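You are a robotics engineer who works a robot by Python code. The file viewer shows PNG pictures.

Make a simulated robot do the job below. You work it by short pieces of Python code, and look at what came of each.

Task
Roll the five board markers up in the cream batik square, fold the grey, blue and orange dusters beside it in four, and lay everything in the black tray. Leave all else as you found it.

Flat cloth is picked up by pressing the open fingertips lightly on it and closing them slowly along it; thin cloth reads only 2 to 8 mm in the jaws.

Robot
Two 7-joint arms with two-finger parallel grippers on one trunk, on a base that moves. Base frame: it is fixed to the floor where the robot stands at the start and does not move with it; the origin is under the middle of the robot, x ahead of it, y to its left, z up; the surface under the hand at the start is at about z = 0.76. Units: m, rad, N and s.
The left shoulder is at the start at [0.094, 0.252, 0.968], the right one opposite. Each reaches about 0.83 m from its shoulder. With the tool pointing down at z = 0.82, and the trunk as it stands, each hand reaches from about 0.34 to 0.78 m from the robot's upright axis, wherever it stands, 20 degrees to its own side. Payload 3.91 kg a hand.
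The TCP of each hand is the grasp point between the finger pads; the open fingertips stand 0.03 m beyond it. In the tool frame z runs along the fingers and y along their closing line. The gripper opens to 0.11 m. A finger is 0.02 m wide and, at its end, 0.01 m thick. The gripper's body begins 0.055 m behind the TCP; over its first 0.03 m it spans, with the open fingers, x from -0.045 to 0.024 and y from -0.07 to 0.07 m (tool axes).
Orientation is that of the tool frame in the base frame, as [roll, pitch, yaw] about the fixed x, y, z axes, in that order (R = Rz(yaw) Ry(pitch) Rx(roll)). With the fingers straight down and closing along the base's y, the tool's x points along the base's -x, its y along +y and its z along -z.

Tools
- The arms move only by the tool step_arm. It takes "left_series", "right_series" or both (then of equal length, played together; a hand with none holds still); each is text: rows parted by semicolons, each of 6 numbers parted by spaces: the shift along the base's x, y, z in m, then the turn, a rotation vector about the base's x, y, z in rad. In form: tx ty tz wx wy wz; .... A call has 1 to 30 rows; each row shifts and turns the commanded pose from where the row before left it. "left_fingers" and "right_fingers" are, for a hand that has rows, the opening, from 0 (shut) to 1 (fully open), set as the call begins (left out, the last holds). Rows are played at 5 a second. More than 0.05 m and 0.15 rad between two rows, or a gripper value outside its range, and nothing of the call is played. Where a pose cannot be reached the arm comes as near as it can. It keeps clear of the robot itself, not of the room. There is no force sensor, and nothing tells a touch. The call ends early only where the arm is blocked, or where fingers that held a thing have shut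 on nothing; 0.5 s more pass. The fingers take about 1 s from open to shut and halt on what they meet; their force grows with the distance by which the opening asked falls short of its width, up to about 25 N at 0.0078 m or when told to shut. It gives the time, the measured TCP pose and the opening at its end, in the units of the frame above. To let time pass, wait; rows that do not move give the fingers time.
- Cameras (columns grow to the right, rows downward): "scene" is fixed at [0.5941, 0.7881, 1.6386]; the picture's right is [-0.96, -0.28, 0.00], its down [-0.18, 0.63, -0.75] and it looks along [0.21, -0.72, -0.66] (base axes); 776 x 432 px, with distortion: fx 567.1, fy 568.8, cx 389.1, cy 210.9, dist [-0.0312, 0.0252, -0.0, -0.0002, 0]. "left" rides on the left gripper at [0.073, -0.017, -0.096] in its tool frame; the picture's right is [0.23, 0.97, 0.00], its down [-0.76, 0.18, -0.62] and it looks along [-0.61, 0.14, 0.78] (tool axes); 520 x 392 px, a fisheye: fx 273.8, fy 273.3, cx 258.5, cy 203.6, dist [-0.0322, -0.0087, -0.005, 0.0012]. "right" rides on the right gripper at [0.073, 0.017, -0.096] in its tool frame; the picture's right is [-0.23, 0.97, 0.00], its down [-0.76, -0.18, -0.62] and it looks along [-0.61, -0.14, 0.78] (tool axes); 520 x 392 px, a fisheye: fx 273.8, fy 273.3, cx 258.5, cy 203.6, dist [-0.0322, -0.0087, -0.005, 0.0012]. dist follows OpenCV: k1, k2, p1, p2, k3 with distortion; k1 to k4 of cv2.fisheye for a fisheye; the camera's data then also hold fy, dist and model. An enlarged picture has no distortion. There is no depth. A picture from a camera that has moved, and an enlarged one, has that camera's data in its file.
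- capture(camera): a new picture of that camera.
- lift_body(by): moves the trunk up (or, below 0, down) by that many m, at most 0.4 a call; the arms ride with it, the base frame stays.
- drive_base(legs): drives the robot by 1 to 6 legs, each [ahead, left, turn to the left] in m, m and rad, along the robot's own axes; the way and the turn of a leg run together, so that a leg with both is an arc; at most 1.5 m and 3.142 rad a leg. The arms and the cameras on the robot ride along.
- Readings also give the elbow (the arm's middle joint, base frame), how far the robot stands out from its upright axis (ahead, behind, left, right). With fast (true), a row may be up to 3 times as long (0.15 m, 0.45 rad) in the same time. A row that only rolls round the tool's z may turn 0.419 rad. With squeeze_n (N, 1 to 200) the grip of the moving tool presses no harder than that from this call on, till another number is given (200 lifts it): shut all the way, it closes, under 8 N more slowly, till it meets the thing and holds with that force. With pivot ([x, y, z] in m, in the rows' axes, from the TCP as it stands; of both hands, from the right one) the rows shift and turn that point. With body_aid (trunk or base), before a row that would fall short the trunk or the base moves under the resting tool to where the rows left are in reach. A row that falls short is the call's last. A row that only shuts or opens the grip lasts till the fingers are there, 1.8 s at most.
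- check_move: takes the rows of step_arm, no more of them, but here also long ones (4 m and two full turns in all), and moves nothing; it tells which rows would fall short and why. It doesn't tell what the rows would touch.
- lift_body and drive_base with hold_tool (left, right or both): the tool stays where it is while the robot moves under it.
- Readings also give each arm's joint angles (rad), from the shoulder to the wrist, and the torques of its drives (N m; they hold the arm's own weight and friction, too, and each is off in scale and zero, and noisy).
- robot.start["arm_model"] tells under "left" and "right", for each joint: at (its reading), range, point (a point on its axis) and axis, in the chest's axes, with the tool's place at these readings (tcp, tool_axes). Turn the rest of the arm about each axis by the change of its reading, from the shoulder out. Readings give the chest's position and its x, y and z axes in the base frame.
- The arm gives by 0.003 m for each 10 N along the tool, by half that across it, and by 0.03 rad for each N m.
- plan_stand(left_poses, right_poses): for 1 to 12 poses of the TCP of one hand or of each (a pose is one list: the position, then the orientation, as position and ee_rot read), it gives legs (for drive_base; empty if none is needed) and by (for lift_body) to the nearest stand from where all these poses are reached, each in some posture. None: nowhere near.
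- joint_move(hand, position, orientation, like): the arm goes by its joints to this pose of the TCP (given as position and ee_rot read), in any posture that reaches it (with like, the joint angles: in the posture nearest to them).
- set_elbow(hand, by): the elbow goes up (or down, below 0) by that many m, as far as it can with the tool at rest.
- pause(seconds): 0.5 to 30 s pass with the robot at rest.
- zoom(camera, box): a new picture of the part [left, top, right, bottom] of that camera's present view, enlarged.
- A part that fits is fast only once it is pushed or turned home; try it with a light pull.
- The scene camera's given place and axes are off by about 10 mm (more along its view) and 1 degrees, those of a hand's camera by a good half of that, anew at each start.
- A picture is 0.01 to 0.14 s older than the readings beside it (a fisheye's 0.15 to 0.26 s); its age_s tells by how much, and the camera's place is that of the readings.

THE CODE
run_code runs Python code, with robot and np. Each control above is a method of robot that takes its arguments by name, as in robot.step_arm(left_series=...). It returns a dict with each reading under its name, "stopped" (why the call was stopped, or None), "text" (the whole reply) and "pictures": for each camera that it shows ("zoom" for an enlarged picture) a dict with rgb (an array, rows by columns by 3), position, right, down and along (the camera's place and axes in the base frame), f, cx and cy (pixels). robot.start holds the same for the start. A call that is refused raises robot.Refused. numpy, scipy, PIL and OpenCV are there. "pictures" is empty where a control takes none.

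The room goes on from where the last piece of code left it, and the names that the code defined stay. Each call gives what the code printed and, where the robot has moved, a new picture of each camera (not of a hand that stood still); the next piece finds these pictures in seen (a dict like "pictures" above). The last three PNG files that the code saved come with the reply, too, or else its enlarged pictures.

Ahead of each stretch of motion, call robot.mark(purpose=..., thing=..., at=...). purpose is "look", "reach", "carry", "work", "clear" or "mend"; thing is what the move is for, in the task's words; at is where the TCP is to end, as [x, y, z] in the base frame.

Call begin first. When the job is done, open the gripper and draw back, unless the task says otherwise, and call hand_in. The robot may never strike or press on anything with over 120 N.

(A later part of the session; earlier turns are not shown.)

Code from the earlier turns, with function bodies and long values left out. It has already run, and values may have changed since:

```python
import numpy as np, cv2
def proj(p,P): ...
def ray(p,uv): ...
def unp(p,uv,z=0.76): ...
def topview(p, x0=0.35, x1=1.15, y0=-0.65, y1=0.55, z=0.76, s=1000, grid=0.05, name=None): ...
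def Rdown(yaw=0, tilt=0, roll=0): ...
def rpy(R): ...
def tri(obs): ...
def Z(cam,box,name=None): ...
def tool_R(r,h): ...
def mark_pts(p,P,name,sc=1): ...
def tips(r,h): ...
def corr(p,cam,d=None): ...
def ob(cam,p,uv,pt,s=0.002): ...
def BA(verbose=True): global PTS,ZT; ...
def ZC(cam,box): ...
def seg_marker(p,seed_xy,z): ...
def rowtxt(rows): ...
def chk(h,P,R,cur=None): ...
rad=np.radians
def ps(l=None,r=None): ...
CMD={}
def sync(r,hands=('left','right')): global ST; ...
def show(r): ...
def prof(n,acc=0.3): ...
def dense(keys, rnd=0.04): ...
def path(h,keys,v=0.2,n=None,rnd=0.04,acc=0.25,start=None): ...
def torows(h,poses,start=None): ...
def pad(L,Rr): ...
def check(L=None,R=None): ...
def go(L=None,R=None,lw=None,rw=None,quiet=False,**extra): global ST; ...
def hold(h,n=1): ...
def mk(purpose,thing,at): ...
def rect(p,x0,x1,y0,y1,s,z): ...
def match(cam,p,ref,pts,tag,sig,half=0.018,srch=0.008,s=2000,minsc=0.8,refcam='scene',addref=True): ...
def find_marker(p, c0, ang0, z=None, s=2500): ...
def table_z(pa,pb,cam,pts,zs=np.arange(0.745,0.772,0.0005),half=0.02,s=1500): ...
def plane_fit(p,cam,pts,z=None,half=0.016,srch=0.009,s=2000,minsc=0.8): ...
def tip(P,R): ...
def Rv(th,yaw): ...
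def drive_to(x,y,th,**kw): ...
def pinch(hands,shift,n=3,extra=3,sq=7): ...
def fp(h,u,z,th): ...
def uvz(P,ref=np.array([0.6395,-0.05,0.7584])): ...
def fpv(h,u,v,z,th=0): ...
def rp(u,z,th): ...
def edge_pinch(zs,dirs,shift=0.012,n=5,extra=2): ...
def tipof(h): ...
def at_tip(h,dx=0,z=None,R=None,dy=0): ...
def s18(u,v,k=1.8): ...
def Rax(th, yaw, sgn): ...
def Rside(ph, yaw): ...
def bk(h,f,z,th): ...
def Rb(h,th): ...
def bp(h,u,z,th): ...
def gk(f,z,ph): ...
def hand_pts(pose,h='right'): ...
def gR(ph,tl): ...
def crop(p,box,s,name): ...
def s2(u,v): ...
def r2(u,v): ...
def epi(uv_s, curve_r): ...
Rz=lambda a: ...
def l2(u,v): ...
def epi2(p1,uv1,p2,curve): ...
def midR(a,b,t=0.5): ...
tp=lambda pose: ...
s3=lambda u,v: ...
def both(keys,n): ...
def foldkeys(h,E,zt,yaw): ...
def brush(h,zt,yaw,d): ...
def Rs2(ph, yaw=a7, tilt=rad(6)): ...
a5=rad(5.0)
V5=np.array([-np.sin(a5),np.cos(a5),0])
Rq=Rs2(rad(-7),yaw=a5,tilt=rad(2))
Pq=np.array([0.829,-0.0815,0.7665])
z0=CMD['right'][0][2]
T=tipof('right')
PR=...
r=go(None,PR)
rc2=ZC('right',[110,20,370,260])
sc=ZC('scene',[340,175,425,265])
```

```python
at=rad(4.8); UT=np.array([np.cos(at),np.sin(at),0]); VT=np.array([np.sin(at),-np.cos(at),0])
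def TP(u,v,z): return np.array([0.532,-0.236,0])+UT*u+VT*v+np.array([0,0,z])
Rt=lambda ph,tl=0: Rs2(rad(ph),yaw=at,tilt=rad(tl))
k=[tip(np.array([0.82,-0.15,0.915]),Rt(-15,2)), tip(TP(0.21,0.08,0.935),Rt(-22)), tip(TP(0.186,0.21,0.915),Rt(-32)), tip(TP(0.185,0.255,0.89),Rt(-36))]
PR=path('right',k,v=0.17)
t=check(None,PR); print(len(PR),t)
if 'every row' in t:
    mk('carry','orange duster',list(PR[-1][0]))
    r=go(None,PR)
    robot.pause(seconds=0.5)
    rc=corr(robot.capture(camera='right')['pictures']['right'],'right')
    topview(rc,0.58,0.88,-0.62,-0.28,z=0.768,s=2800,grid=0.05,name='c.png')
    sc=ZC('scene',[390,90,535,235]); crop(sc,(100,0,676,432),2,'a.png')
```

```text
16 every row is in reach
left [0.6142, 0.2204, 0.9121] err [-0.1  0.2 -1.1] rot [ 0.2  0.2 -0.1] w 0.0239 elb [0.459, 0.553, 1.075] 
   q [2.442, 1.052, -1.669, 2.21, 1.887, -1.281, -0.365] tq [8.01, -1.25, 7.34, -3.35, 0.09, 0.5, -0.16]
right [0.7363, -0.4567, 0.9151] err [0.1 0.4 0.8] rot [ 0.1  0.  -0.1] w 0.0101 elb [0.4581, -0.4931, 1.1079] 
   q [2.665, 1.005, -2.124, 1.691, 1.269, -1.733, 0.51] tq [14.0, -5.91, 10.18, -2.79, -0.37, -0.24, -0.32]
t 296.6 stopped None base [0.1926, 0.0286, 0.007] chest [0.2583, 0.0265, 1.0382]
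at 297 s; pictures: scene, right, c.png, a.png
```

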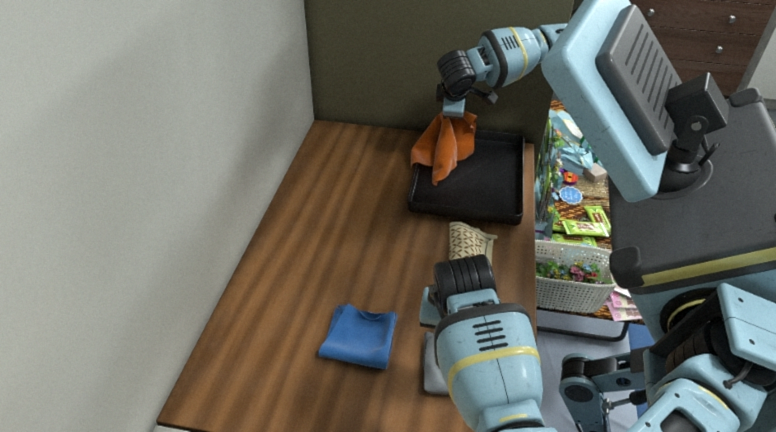

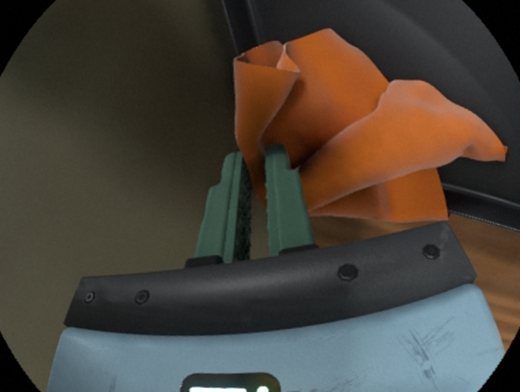

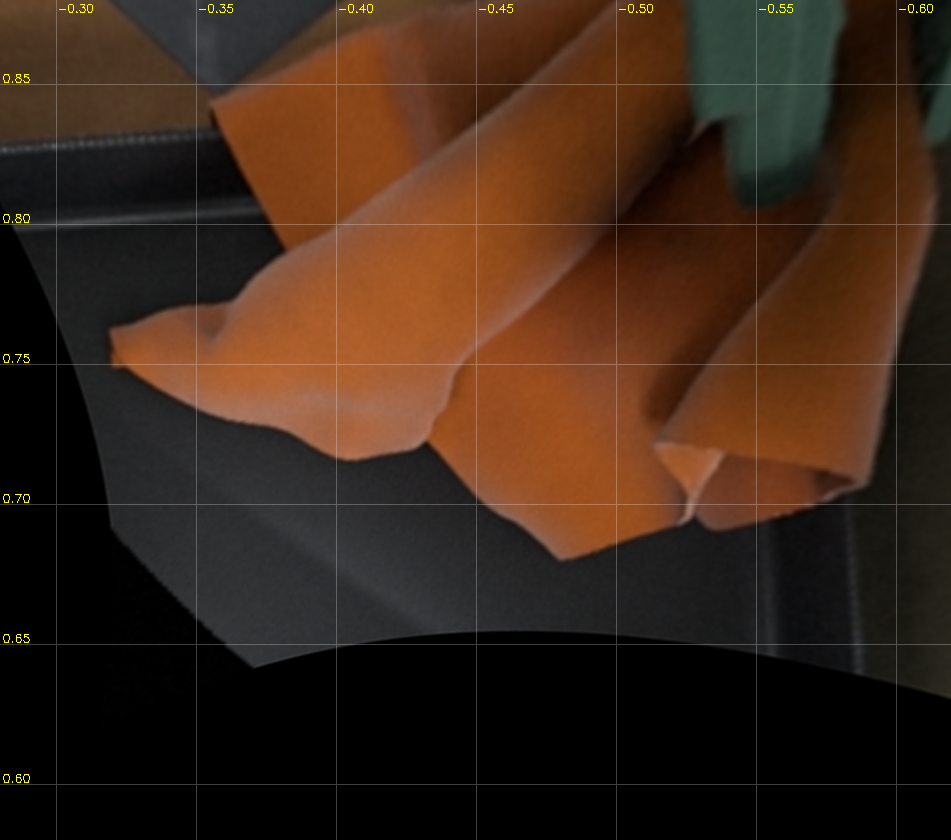

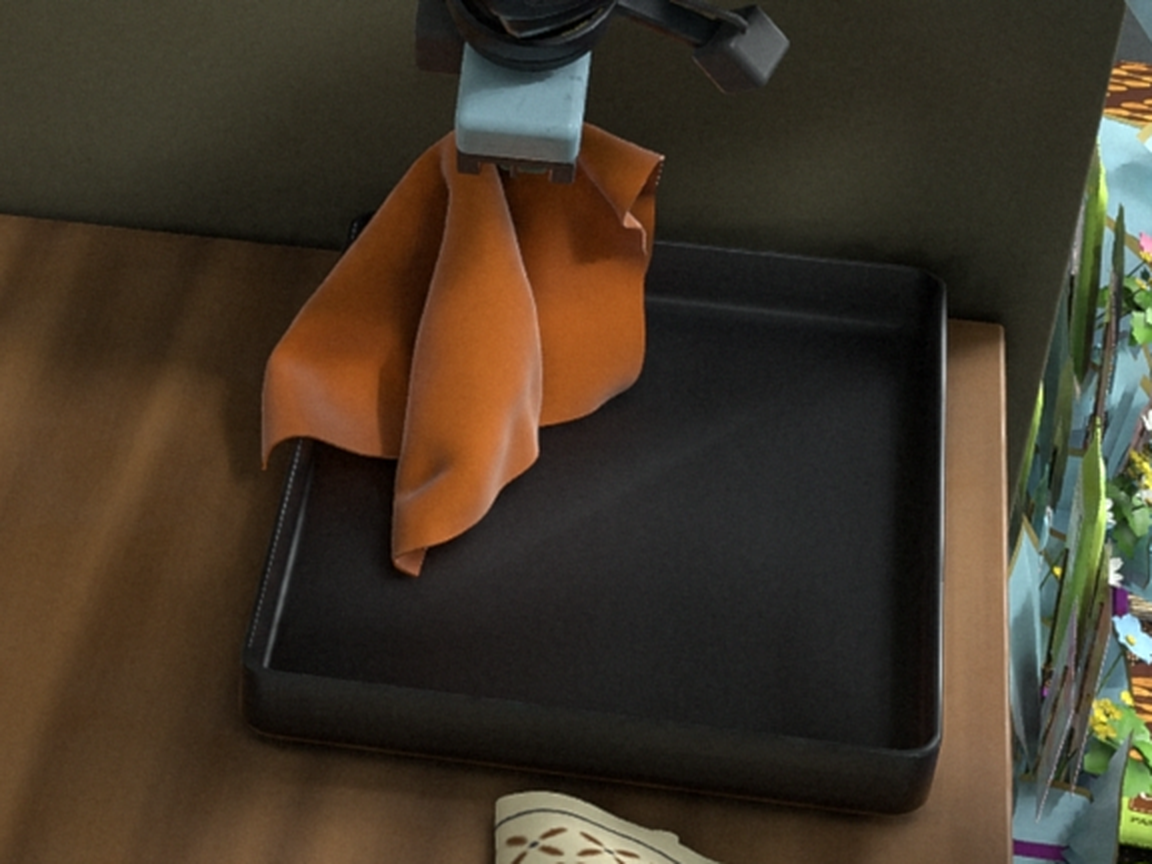

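```python
rc2=ZC('right',[190,10,400,230]); crop(rc2,(0,0,520,520),2,'b.png')
rc3=ZC('right',[280,30,520,250]); crop(rc3,(0,0,520,520),2,'c.png')
sc=ZC('scene',[405,105,485,190]); crop(sc,(150,0,626,432),2.2,'a.png')
```

```text
at 297 s; pictures: b.png, c.png, a.png
```

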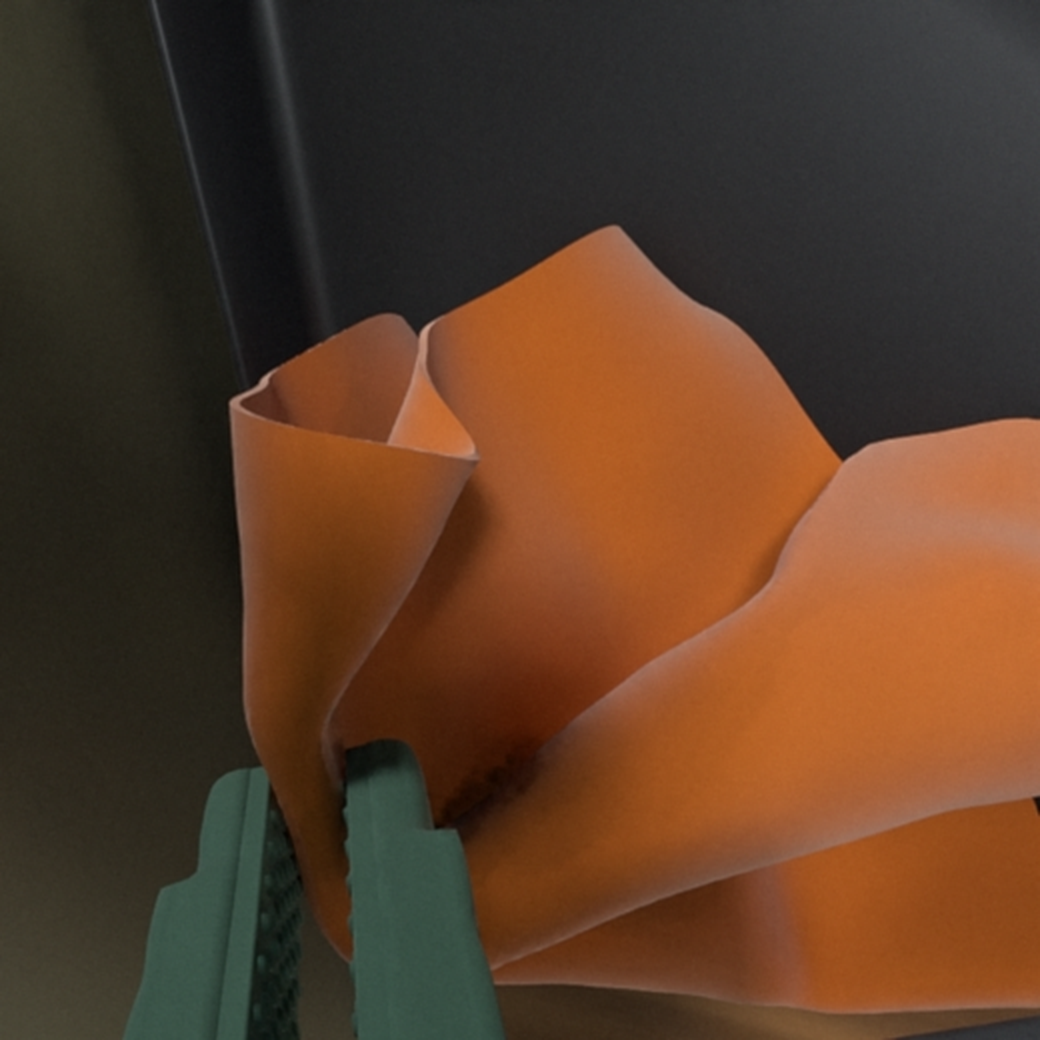

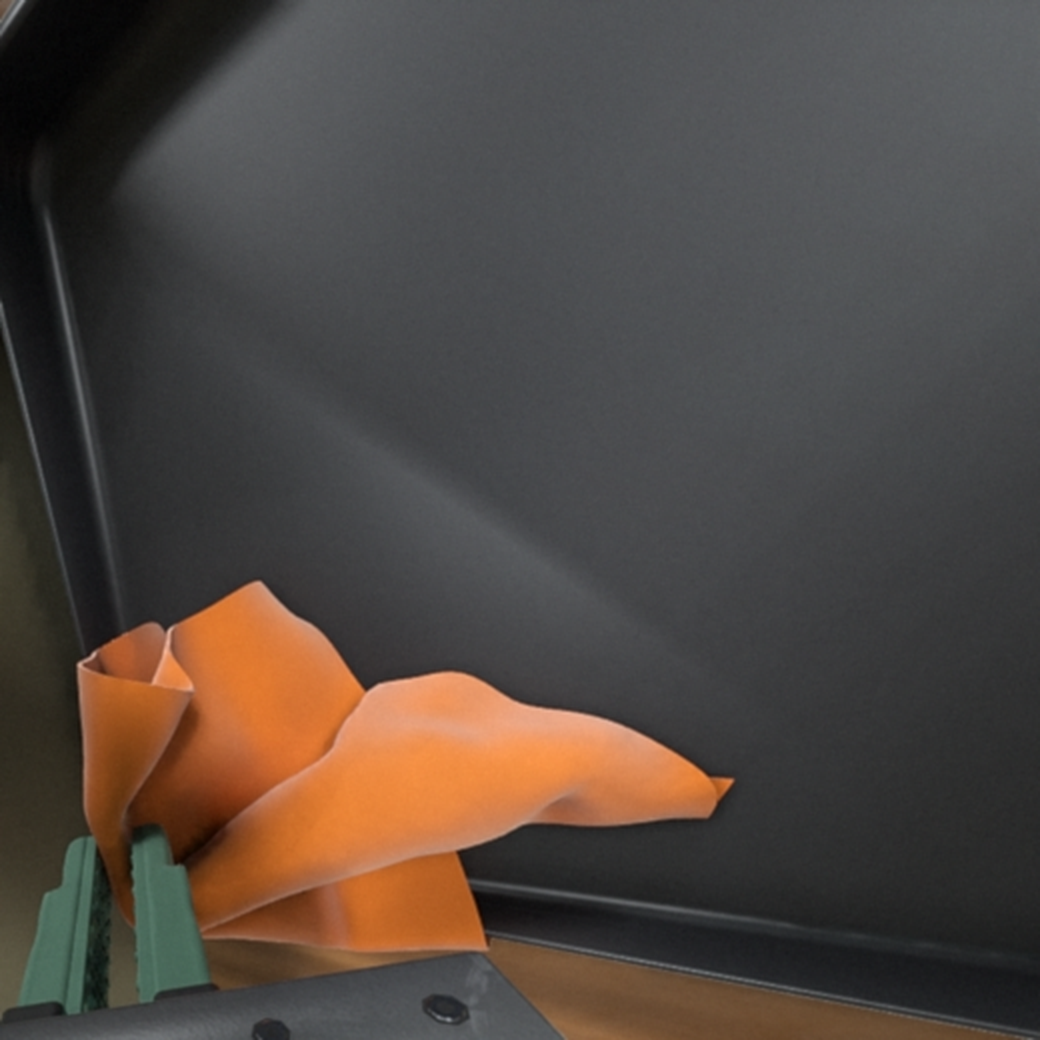

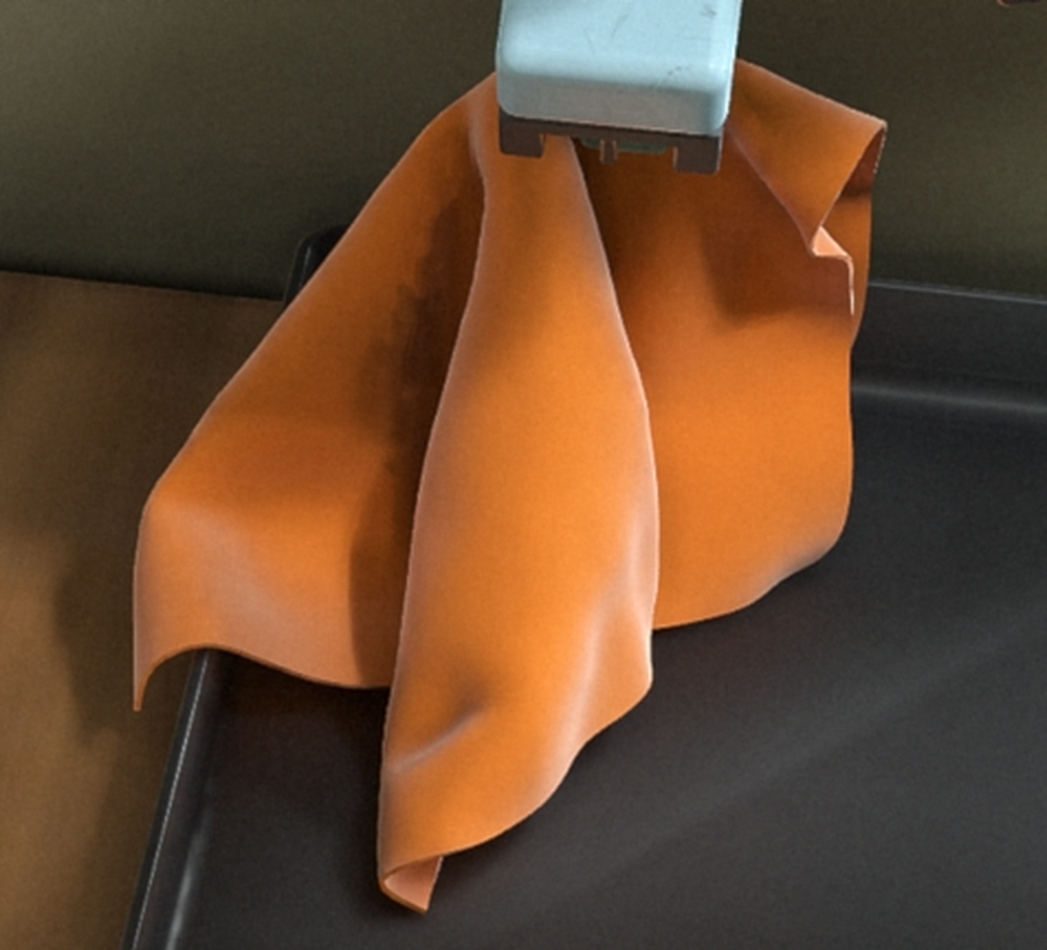

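```python
k=[tip(TP(0.19,0.22,0.97),Rt(-28)), tip(np.array([0.765,-0.32,1.06]),Rt(-12,8)), tip(np.array([0.79,-0.11,1.10]),Rt(0,18))]
PR=path('right',k,v=0.17)
t=check(None,PR); print(len(PR),t)
if 'every row' in t:
    mk('mend','orange duster',list(PR[-1][0]))
    r=go(None,PR)
    robot.pause(seconds=2.5)
    sc=ZC('scene',[335,85,465,235]); crop(sc,(180,0,596,432),2.2,'a.png')
    rc=ZC('right',[120,10,400,260]); crop(rc,(0,0,520,520),2,'c.png')
    lc=corr(robot.capture(camera='left')['pictures']['left'],'left'); crop(lc,(0,0,520,392),2,'b.png')
```

```text
16 every row is in reach
left [0.6141, 0.2202, 0.9122] err [-0.2 -0.  -1. ] rot [ 0.2  0.2 -0.2] w 0.0239 elb [0.4591, 0.5528, 1.0749] 
   q [2.445, 1.052, -1.667, 2.21, 1.888, -1.283, -0.365] tq [7.72, -0.18, 7.07, -3.31, 0.15, 0.41, -0.05]
right [0.7803, -0.1111, 1.13] err [-0.5 -0.3  1.5] rot [-0.2 -0.   0. ] w 0.0101 elb [0.536, -0.337, 1.2021] 
   q [2.768, 0.431, -1.62, 1.33, 1.82, -1.681, 0.829] tq [16.6, -1.24, 9.09, -3.86, -0.01, 0.36, -0.33]
t 300.9 stopped None base [0.1926, 0.0285, 0.007] chest [0.2585, 0.0264, 1.0372]
at 304 s; pictures: scene, right, a.png, c.png, b.png
```

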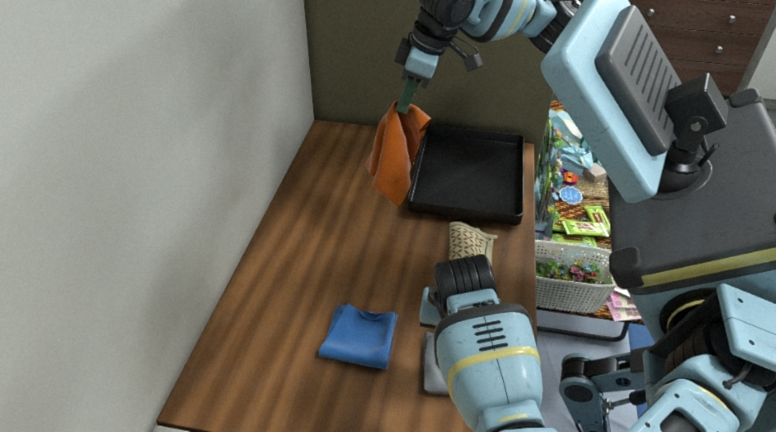

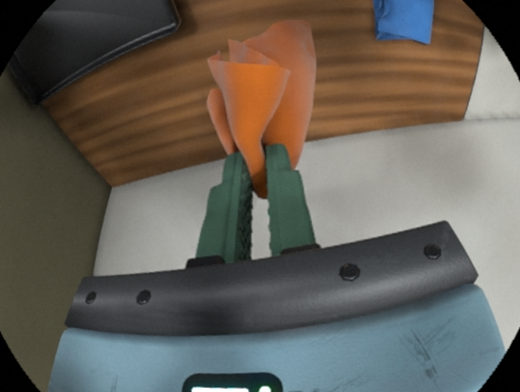

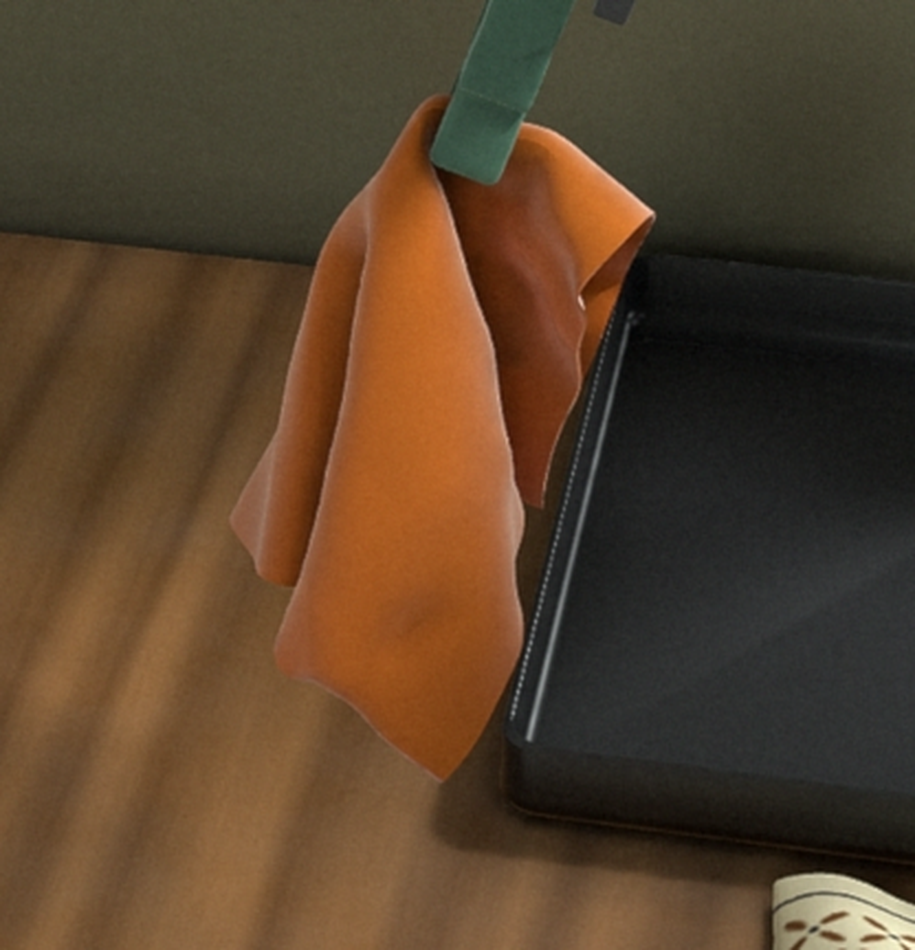

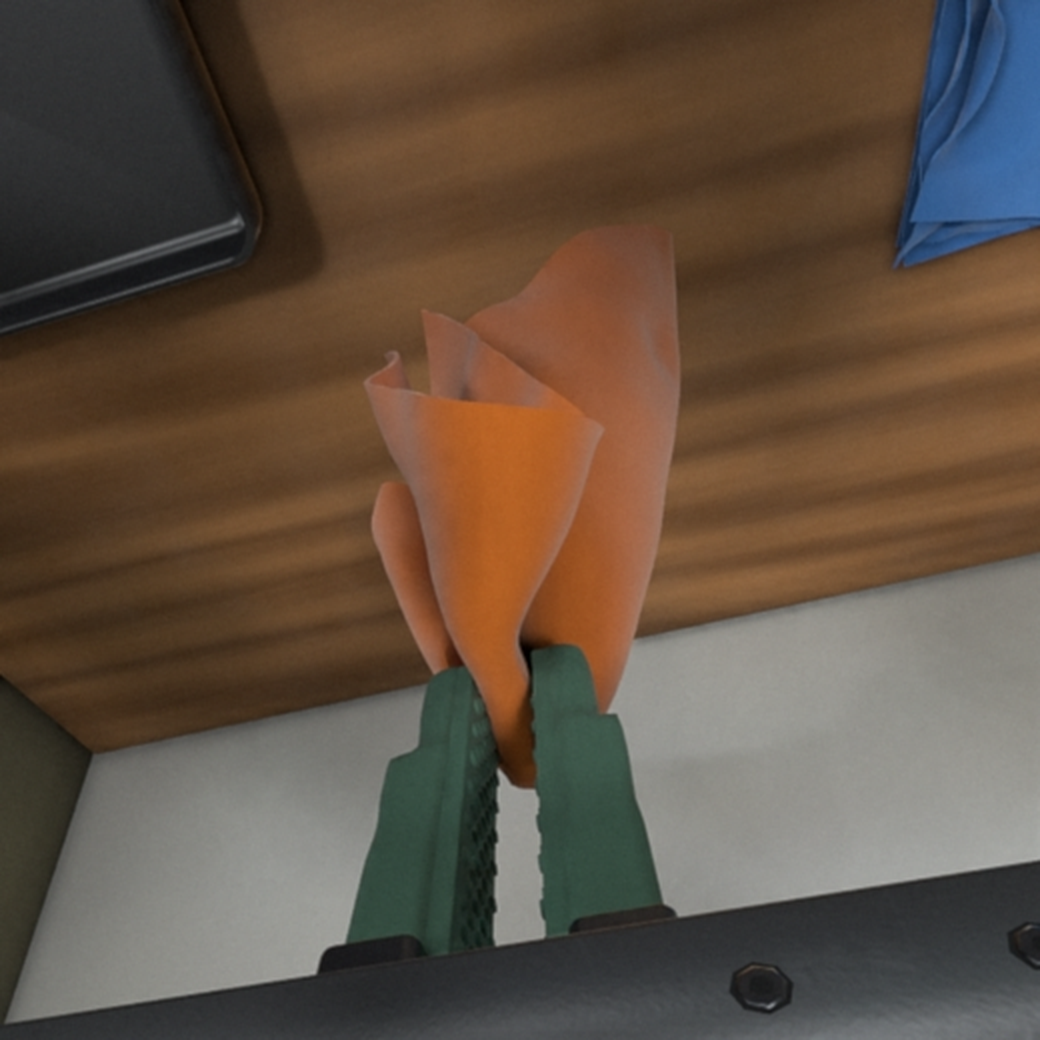

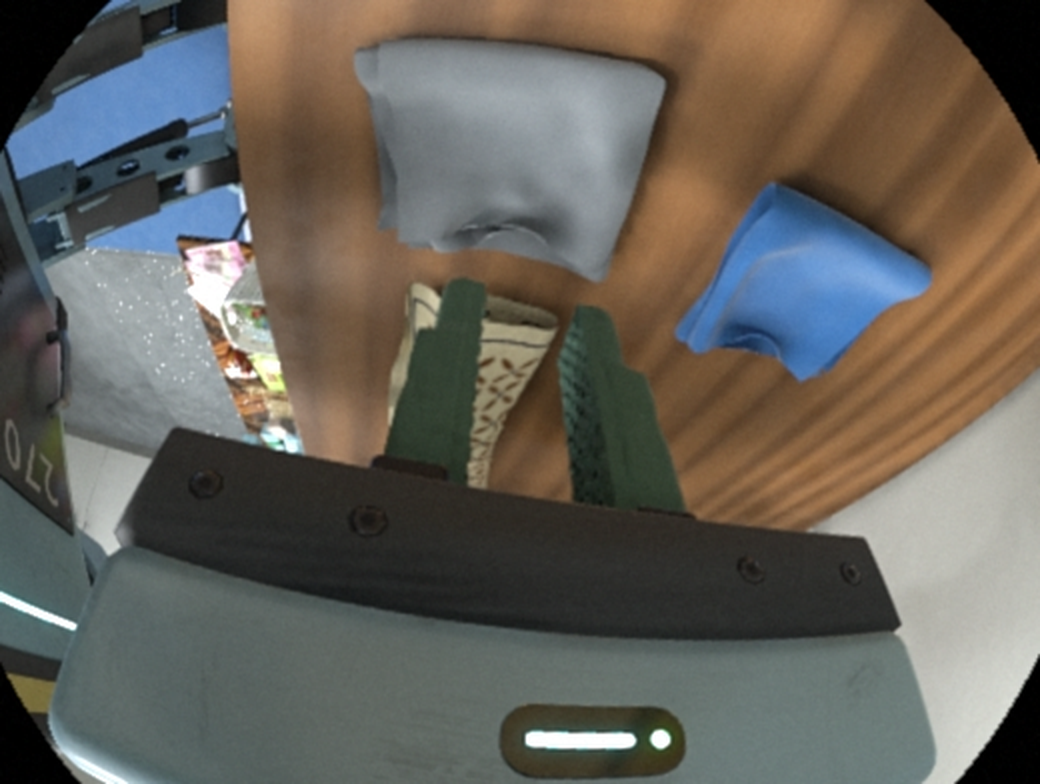

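```python
s4=lambda u,v:(180+u/2.2,v/2.2)
K=tri([(sc,s4(443,780)),(rc,r2(668,232))]); print('K',K)
near=[r2(*p) for p in [(668,230),(640,225),(600,228),(575,237),(545,265),(520,295),(480,310)]]
far=[r2(*p) for p in [(668,232),(676,280),(679,340),(680,390),(672,450)]]
for p in [(480,722),(505,680),(523,640),(517,570),(523,520)]: print('near',epi2(sc,s4(*p),rc,near))
for p in [(400,750),(350,708),(310,682),(280,668)]: print('far',epi2(sc,s4(*p),rc,far))
print('N1',tri([(sc,s4(541,507)),(rc,r2(424,311))]))
```

```text
K (array([ 0.7806, -0.0428,  0.9133]), [0.0013, 0.0013])
near (0.0, array([ 0.7782, -0.0771,  0.9107]), array([283. , 122.7]))
near (0.0, array([ 0.7657, -0.0539,  0.9486]), array([327.7  , 113.875]))
near (0.0, array([ 0.7611, -0.0557,  0.9639]), array([329.8 , 114.25]))
near (0.0, array([ 0.7723, -0.0959,  0.9588]), array([260. , 147.5]))
near (0.0016, array([ 0.772 , -0.1076,  0.9689]), array([241.   , 154.625]))
far (0.0001, array([ 0.7952, -0.0412,  0.9242]), array([338.45, 149.  ]))
far (0.0002, array([ 0.8114, -0.0419,  0.9368]), array([339.75, 182.5 ]))
far (0.0001, array([ 0.8249, -0.0434,  0.9432]), array([338.4, 207. ]))
far (0.0001, array([ 0.8349, -0.0448,  0.9454]), array([336.4, 222. ]))
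N1 (array([ 0.7709, -0.1248,  0.9628]), [0.0006, 0.0006])
at 304 s; pictures: none, as the robot has not moved
```

```python
T0=tipof('right'); Rr0=CMD['right'][1]
ang=rad(-35); T1=np.array([0.775,-0.11,1.16]); Rr1=Rz(ang)@Rr0
Kp=T1+Rz(ang)@(K[0]-T0); print('Kp',Kp)
RL=Rdown(rad(-27),rad(98)); zl=RL[:,2]
pre=Kp-0.08*zl-RL[:,0]*0.02
keysR=[tip(T1,Rr1)]
keysL=[tip(np.array([0.66,0.13,0.92]),Rdown(rad(-56),rad(55))), tip(pre,RL)]
n=16
PR=path('right',keysR,n=12); PR=PR+[PR[-1]]*4; PL=path('left',keysL,n=n)
t=check(PL,PR); print(t,pre)
if 'every row' in t:
    mk('mend','orange duster',list(PL[-1][0]))
    r=go(PL,PR,lw=0.04)
    robot.pause(seconds=2.5)
    sc=ZC('scene',[335,60,465,210]); crop(sc,(180,0,596,432),2.2,'a.png')
    lc=ZC('left',[150,20,390,240]); crop(lc,(0,0,520,520),2,'b.png')
    rc=ZC('right',[160,10,360,210]); crop(rc,(0,0,520,520),2,'c.png')
```

```text
Kp [ 0.80584431 -0.04956136  0.9733    ]
every row is in reach [ 0.7327774  -0.01233192  0.98197151]
left [0.7058, 0.0014, 0.9772] err [-0.5  0.2 -0.6] rot [ 0.1 -0.1 -0.1] w 0.04 elb [0.5651, 0.3921, 0.906] 
   q [1.766, 0.435, -1.452, 2.238, -0.417, -1.26, 1.426] tq [8.75, 1.03, 7.45, -0.12, -1.41, 0.35, -0.16]
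right [0.7664, -0.1055, 1.1894] err [-0.6 -0.2  0.9] rot [-0.1 -0.   0.3] w 0.0099 elb [0.5262, -0.281, 1.2399] 
   q [2.885, 0.257, -1.672, 1.089, 1.836, -1.894, 1.321] tq [15.33, -0.1, 7.74, -4.12, -0.09, 0.18, -0.31]
t 307.1 stopped None base [0.1926, 0.0285, 0.007] chest [0.2585, 0.0264, 1.0374]
at 310 s; pictures: scene, right, left, a.png, b.png, c.png
```

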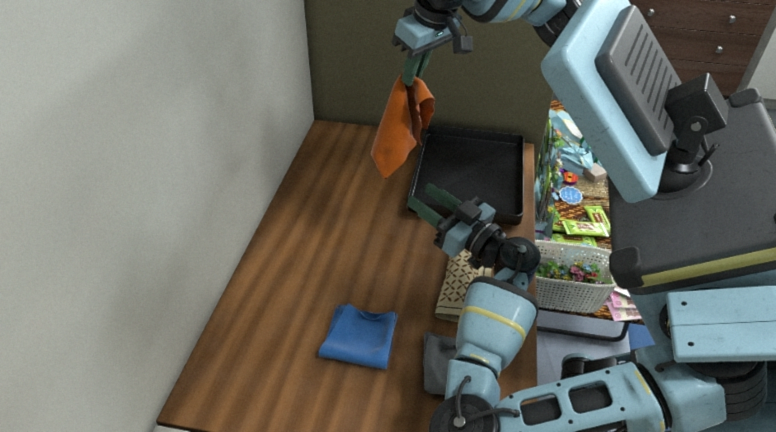

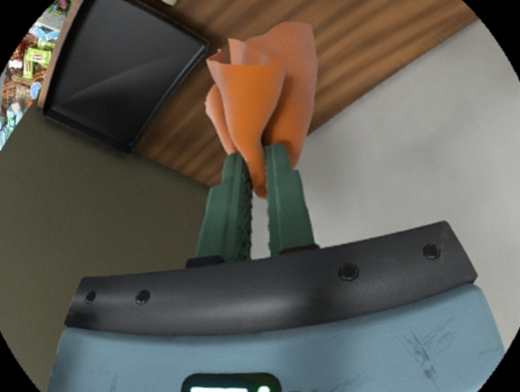

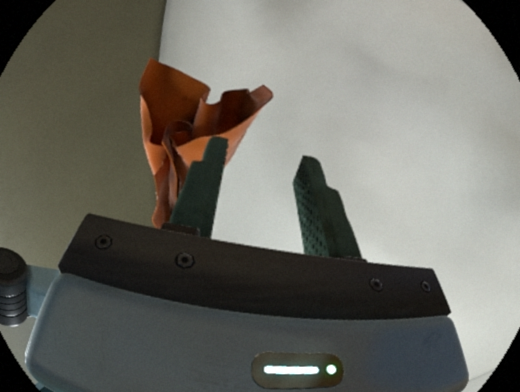

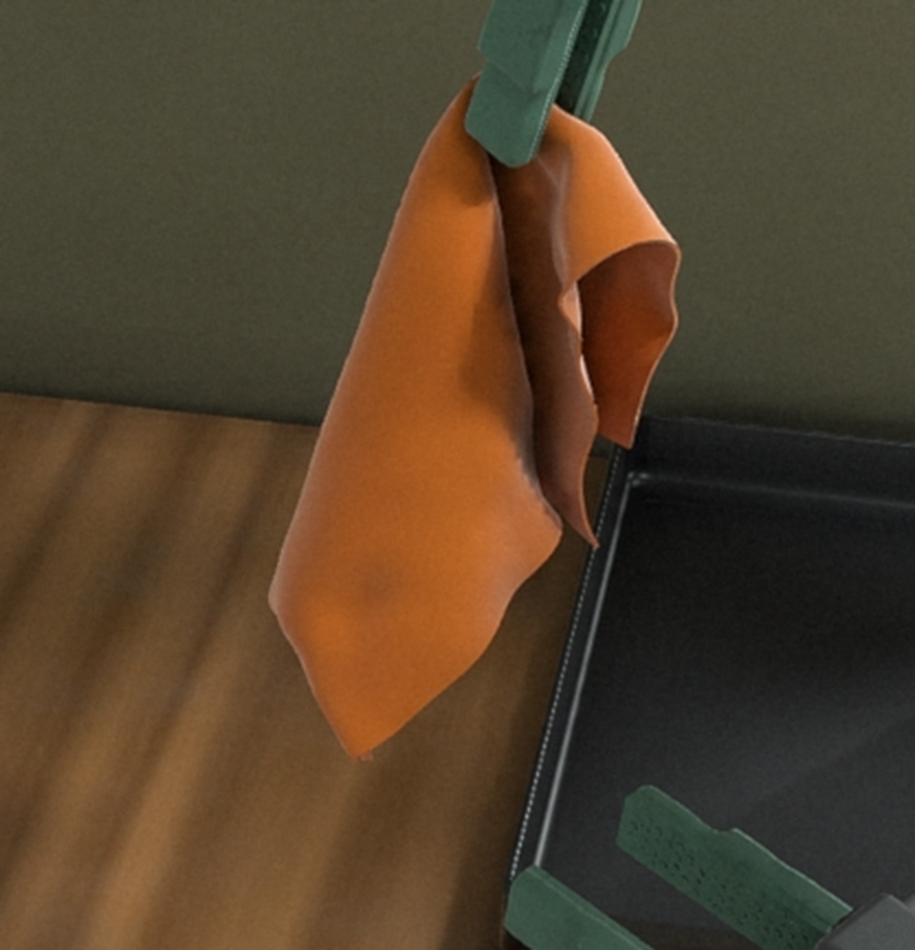

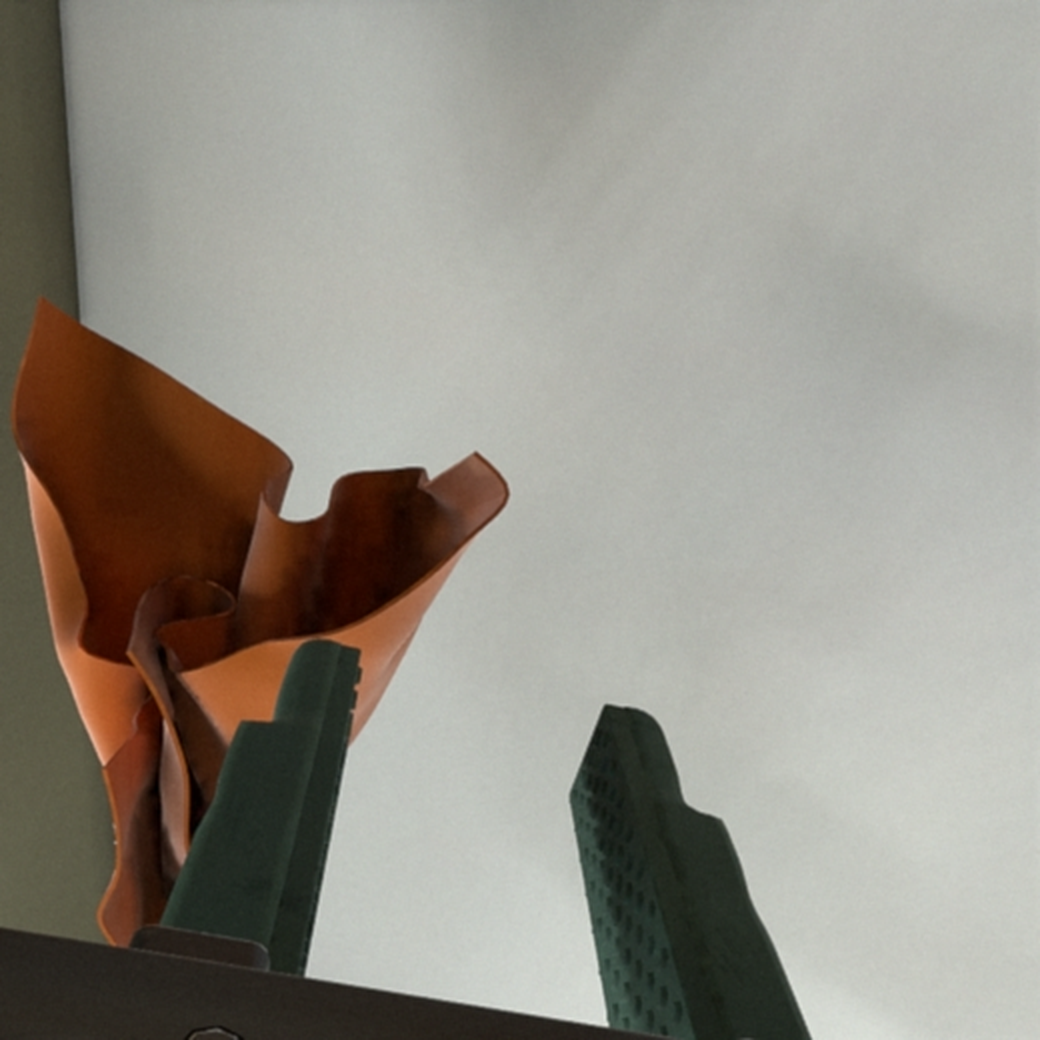

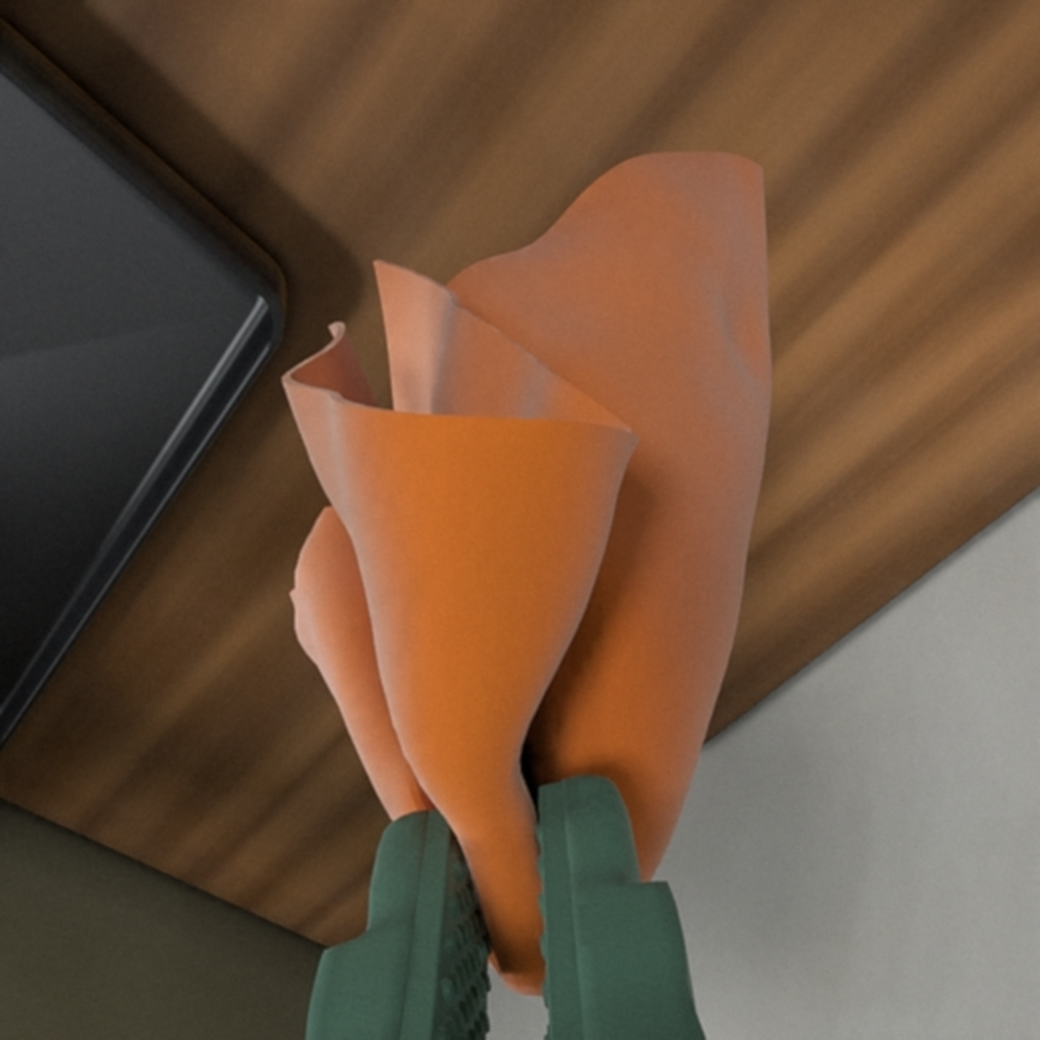

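```python
print('K',tri([(sc,s4(352,756)),(lc,l2(508,492)),(rc,r2(762,168))]))
print('tip',tri([(sc,s4(370,758)),(lc,l2(477,453))]))
near=[l2(*p) for p in [(508,492),(490,520),(465,545),(435,570),(400,600),(365,620),(335,631),(290,638),(250,645),(210,660),(180,672)]]
NE=[]
for p in [(385,745),(410,722),(445,692),(480,660),(500,620),(520,585),(555,545)]:
    e=epi2(sc,s4(*p),lc,near); NE.append(e[1]); print('near',e)
far=[r2(*p) for p in [(762,168),(765,220),(767,300),(770,380),(767,450)]]
FE=[]
for p in [(335,725),(315,690),(295,645),(272,605)]:
    e=epi2(sc,s4(*p),rc,far); FE.append(e[1]); print('far',e)
print('other low corner', tri([(lc,l2(42,298)),(rc,r2(295,590))]))
```

```text
K (array([ 0.8101, -0.0472,  0.9769]), [0.0024, 0.001, 0.0021])
tip (array([ 0.8084, -0.0557,  0.9711]), [0.0012, 0.0012])
near (0.0, array([ 0.8023, -0.0472,  0.9826]), array([244.375, 260.625]))
near (0.0001, array([ 0.7956, -0.0507,  0.9901]), array([227.25 , 276.875]))
near (0.0001, array([ 0.7864, -0.0559,  0.9993]), array([204.375, 296.25 ]))
near (0.0001, array([ 0.7777, -0.0633,  1.0076]), array([178.75 , 311.375]))
near (0.0, array([ 0.7744, -0.0744,  1.0153]), array([154. , 317.6]))
near (0.0001, array([ 0.7709, -0.0851,  1.0215]), array([131.  , 321.45]))
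near (0.0, array([ 0.7632, -0.0966,  1.0298]), array([102. , 331.2]))
far (0.0, array([ 0.8202, -0.0553,  0.9805]), array([382.85, 124.  ]))
far (0.0002, array([ 0.828 , -0.0613,  0.9877]), array([383.65, 154.  ]))
far (0.0, array([ 0.8365, -0.0683,  0.9981]), array([385., 190.]))
far (0.0, array([ 0.8462, -0.0768,  1.0053]), array([383.5, 225. ]))
other low corner (array([ 0.8014, -0.1947,  0.984 ]), [0.0067, 0.0067])
at 310 s; pictures: none, as the robot has not moved
```

```python
K0=np.array([0.810,-0.0465,0.976]); dz=np.array([0,0,0.07])
xt=K0-NE[2]; xt/=np.linalg.norm(xt)
zt=FE[2]-K0; zt-=xt*(zt@xt); zt/=np.linalg.norm(zt)
a=rad(4); zt,xt=np.cos(a)*zt+np.sin(a)*xt, np.cos(a)*xt-np.sin(a)*zt
RG=np.c_[xt,np.cross(zt,xt),zt]; print(np.round(RG,3))
K1=K0+dz
G=K1-0.016*xt+0.022*zt; preG=G-0.058*zt
PR=path('right',[(CMD['right'][0]+dz,CMD['right'][1])],n=8); PR+=[PR[-1]]*2
PL=path('left',[tip(preG,RG)],n=10)
t=check(PL+[tip(G,RG)],PR+[PR[-1]]); print(t,preG)
if 'every row' in t:
    mk('mend','orange duster',list(PL[-1][0]))
    r=go(PL,PR,lw=0.038)
    robot.pause(seconds=1.0)
    sc=ZC('scene',[335,30,465,180]); crop(sc,(180,0,596,432),2.2,'a.png')
    lc=ZC('left',[150,40,370,240]); crop(lc,(0,0,520,520),2,'b.png')
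    print(np.array(proj(lc,K1))*2, np.array(proj(lc,G))*2)
```

```text
[[ 0.634  0.214  0.743]
 [ 0.308  0.811 -0.497]
 [-0.709  0.544  0.449]]
every row is in reach [ 0.77310715 -0.03354871  1.04118529]
left [0.7504, -0.0183, 1.0269] err [-0.4  0.3 -0.8] rot [-0.   0.1  0.2] w 0.0369 elb [0.584, 0.383, 0.9561] 
   q [1.946, 0.408, -1.599, 1.986, -0.782, -1.077, 1.222] tq [9.84, 0.78, 8.72, -0.89, -0.98, -0.19, -0.2]
right [0.7675, -0.1049, 1.2583] err [ 0.5  0.4 -0.2] rot [-0.1  0.1  0.3] w 0.0099 elb [0.5139, -0.224, 1.26] 
   q [2.95, 0.087, -1.66, 0.689, 1.798, -2.019, 1.094] tq [15.37, 1.34, 5.76, -3.58, -0.05, 0.21, -0.33]
t 312.2 stopped None base [0.1926, 0.0285, 0.007] chest [0.2582, 0.0265, 1.0379]
[[553.62580335 478.03886567]] [[530.12840231 519.32463213]]
at 313 s; pictures: scene, right, left, a.png, b.png
```

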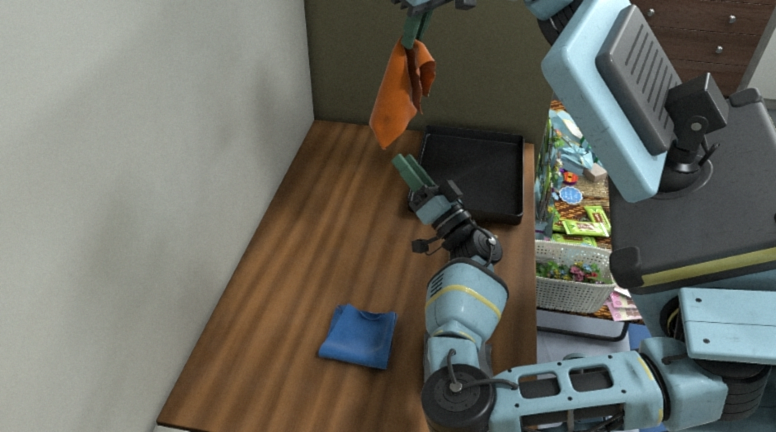

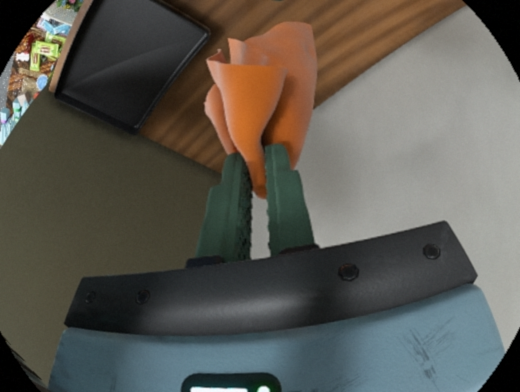

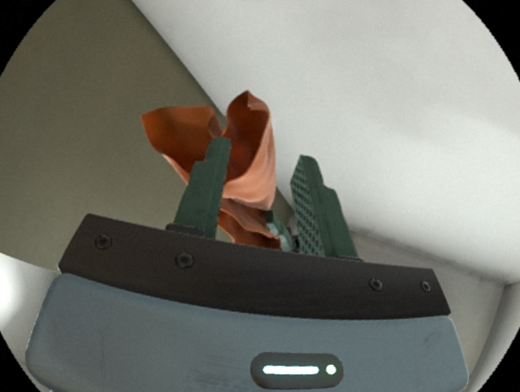

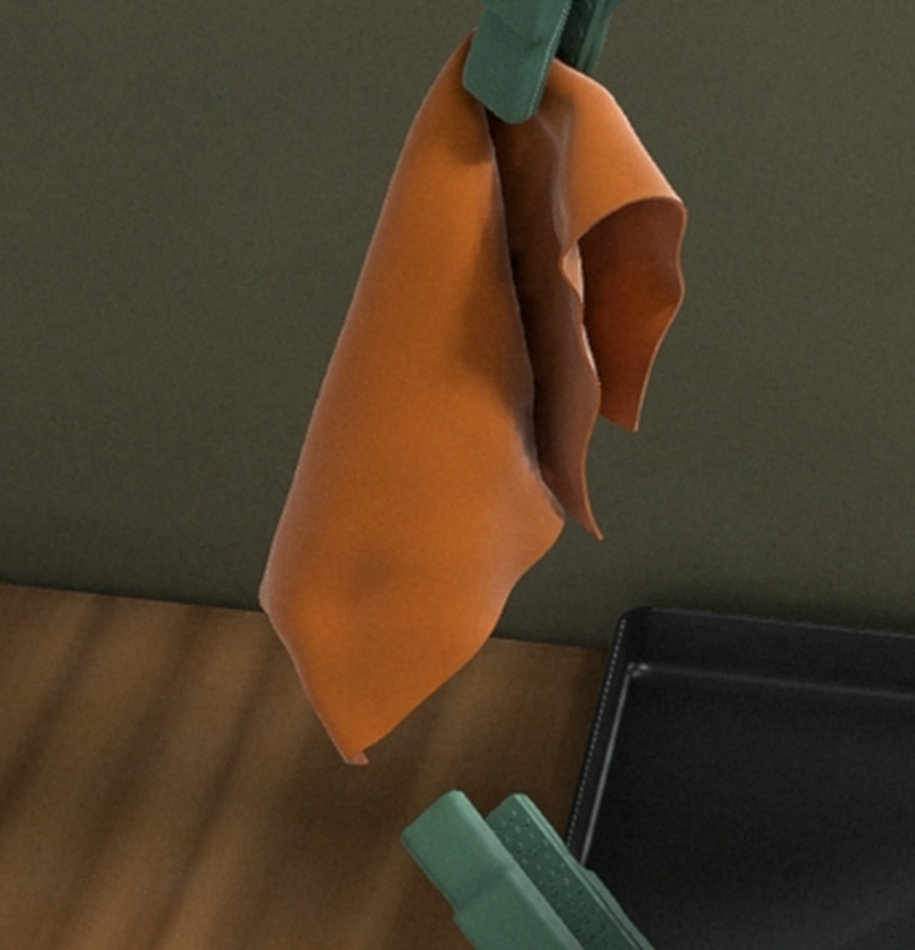

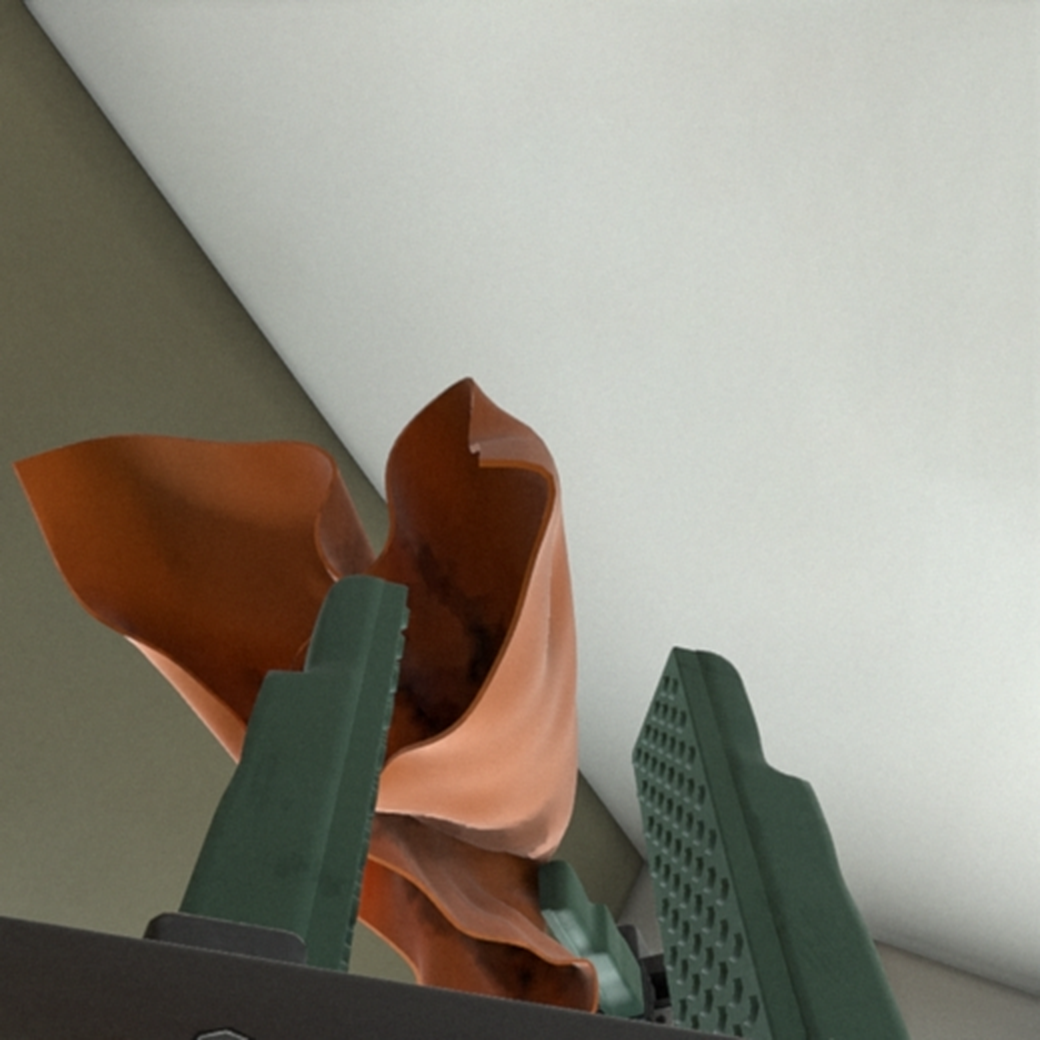

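```python
PL=path('left',[tip(G,RG)],n=5)
r=go(PL,None,quiet=True)
r=go(hold('left',3),None,lw=0.0,squeeze_n=15)
lc=ZC('left',[170,50,370,230]); crop(lc,(0,0,520,520),2,'b.png')
sc=ZC('scene',[335,30,465,180]); crop(sc,(180,0,596,432),2.2,'a.png')
```

```text
left [0.794, -0.0468, 1.0535] err [ 0.1  0.7 -0.3] rot [-0.1  0.1  0.1] w 0.0021 elb [0.5959, 0.3511, 0.973] 
   q [2.0, 0.307, -1.557, 1.794, -0.733, -0.981, 1.26] tq [11.54, 0.49, 8.46, -1.8, -1.06, -0.08, -0.11]
right [0.7676, -0.105, 1.2582] err [ 0.6  0.3 -0.3] rot [-0.1  0.1  0.3] w 0.0099 elb [0.5141, -0.225, 1.2601] 
   q [2.948, 0.087, -1.66, 0.691, 1.799, -2.018, 1.094] tq [15.47, 0.83, 5.87, -3.7, -0.04, 0.18, -0.31]
t 316.5 stopped None base [0.1926, 0.0285, 0.007] chest [0.2582, 0.0265, 1.0382]
at 317 s; pictures: scene, left, b.png, a.png
```

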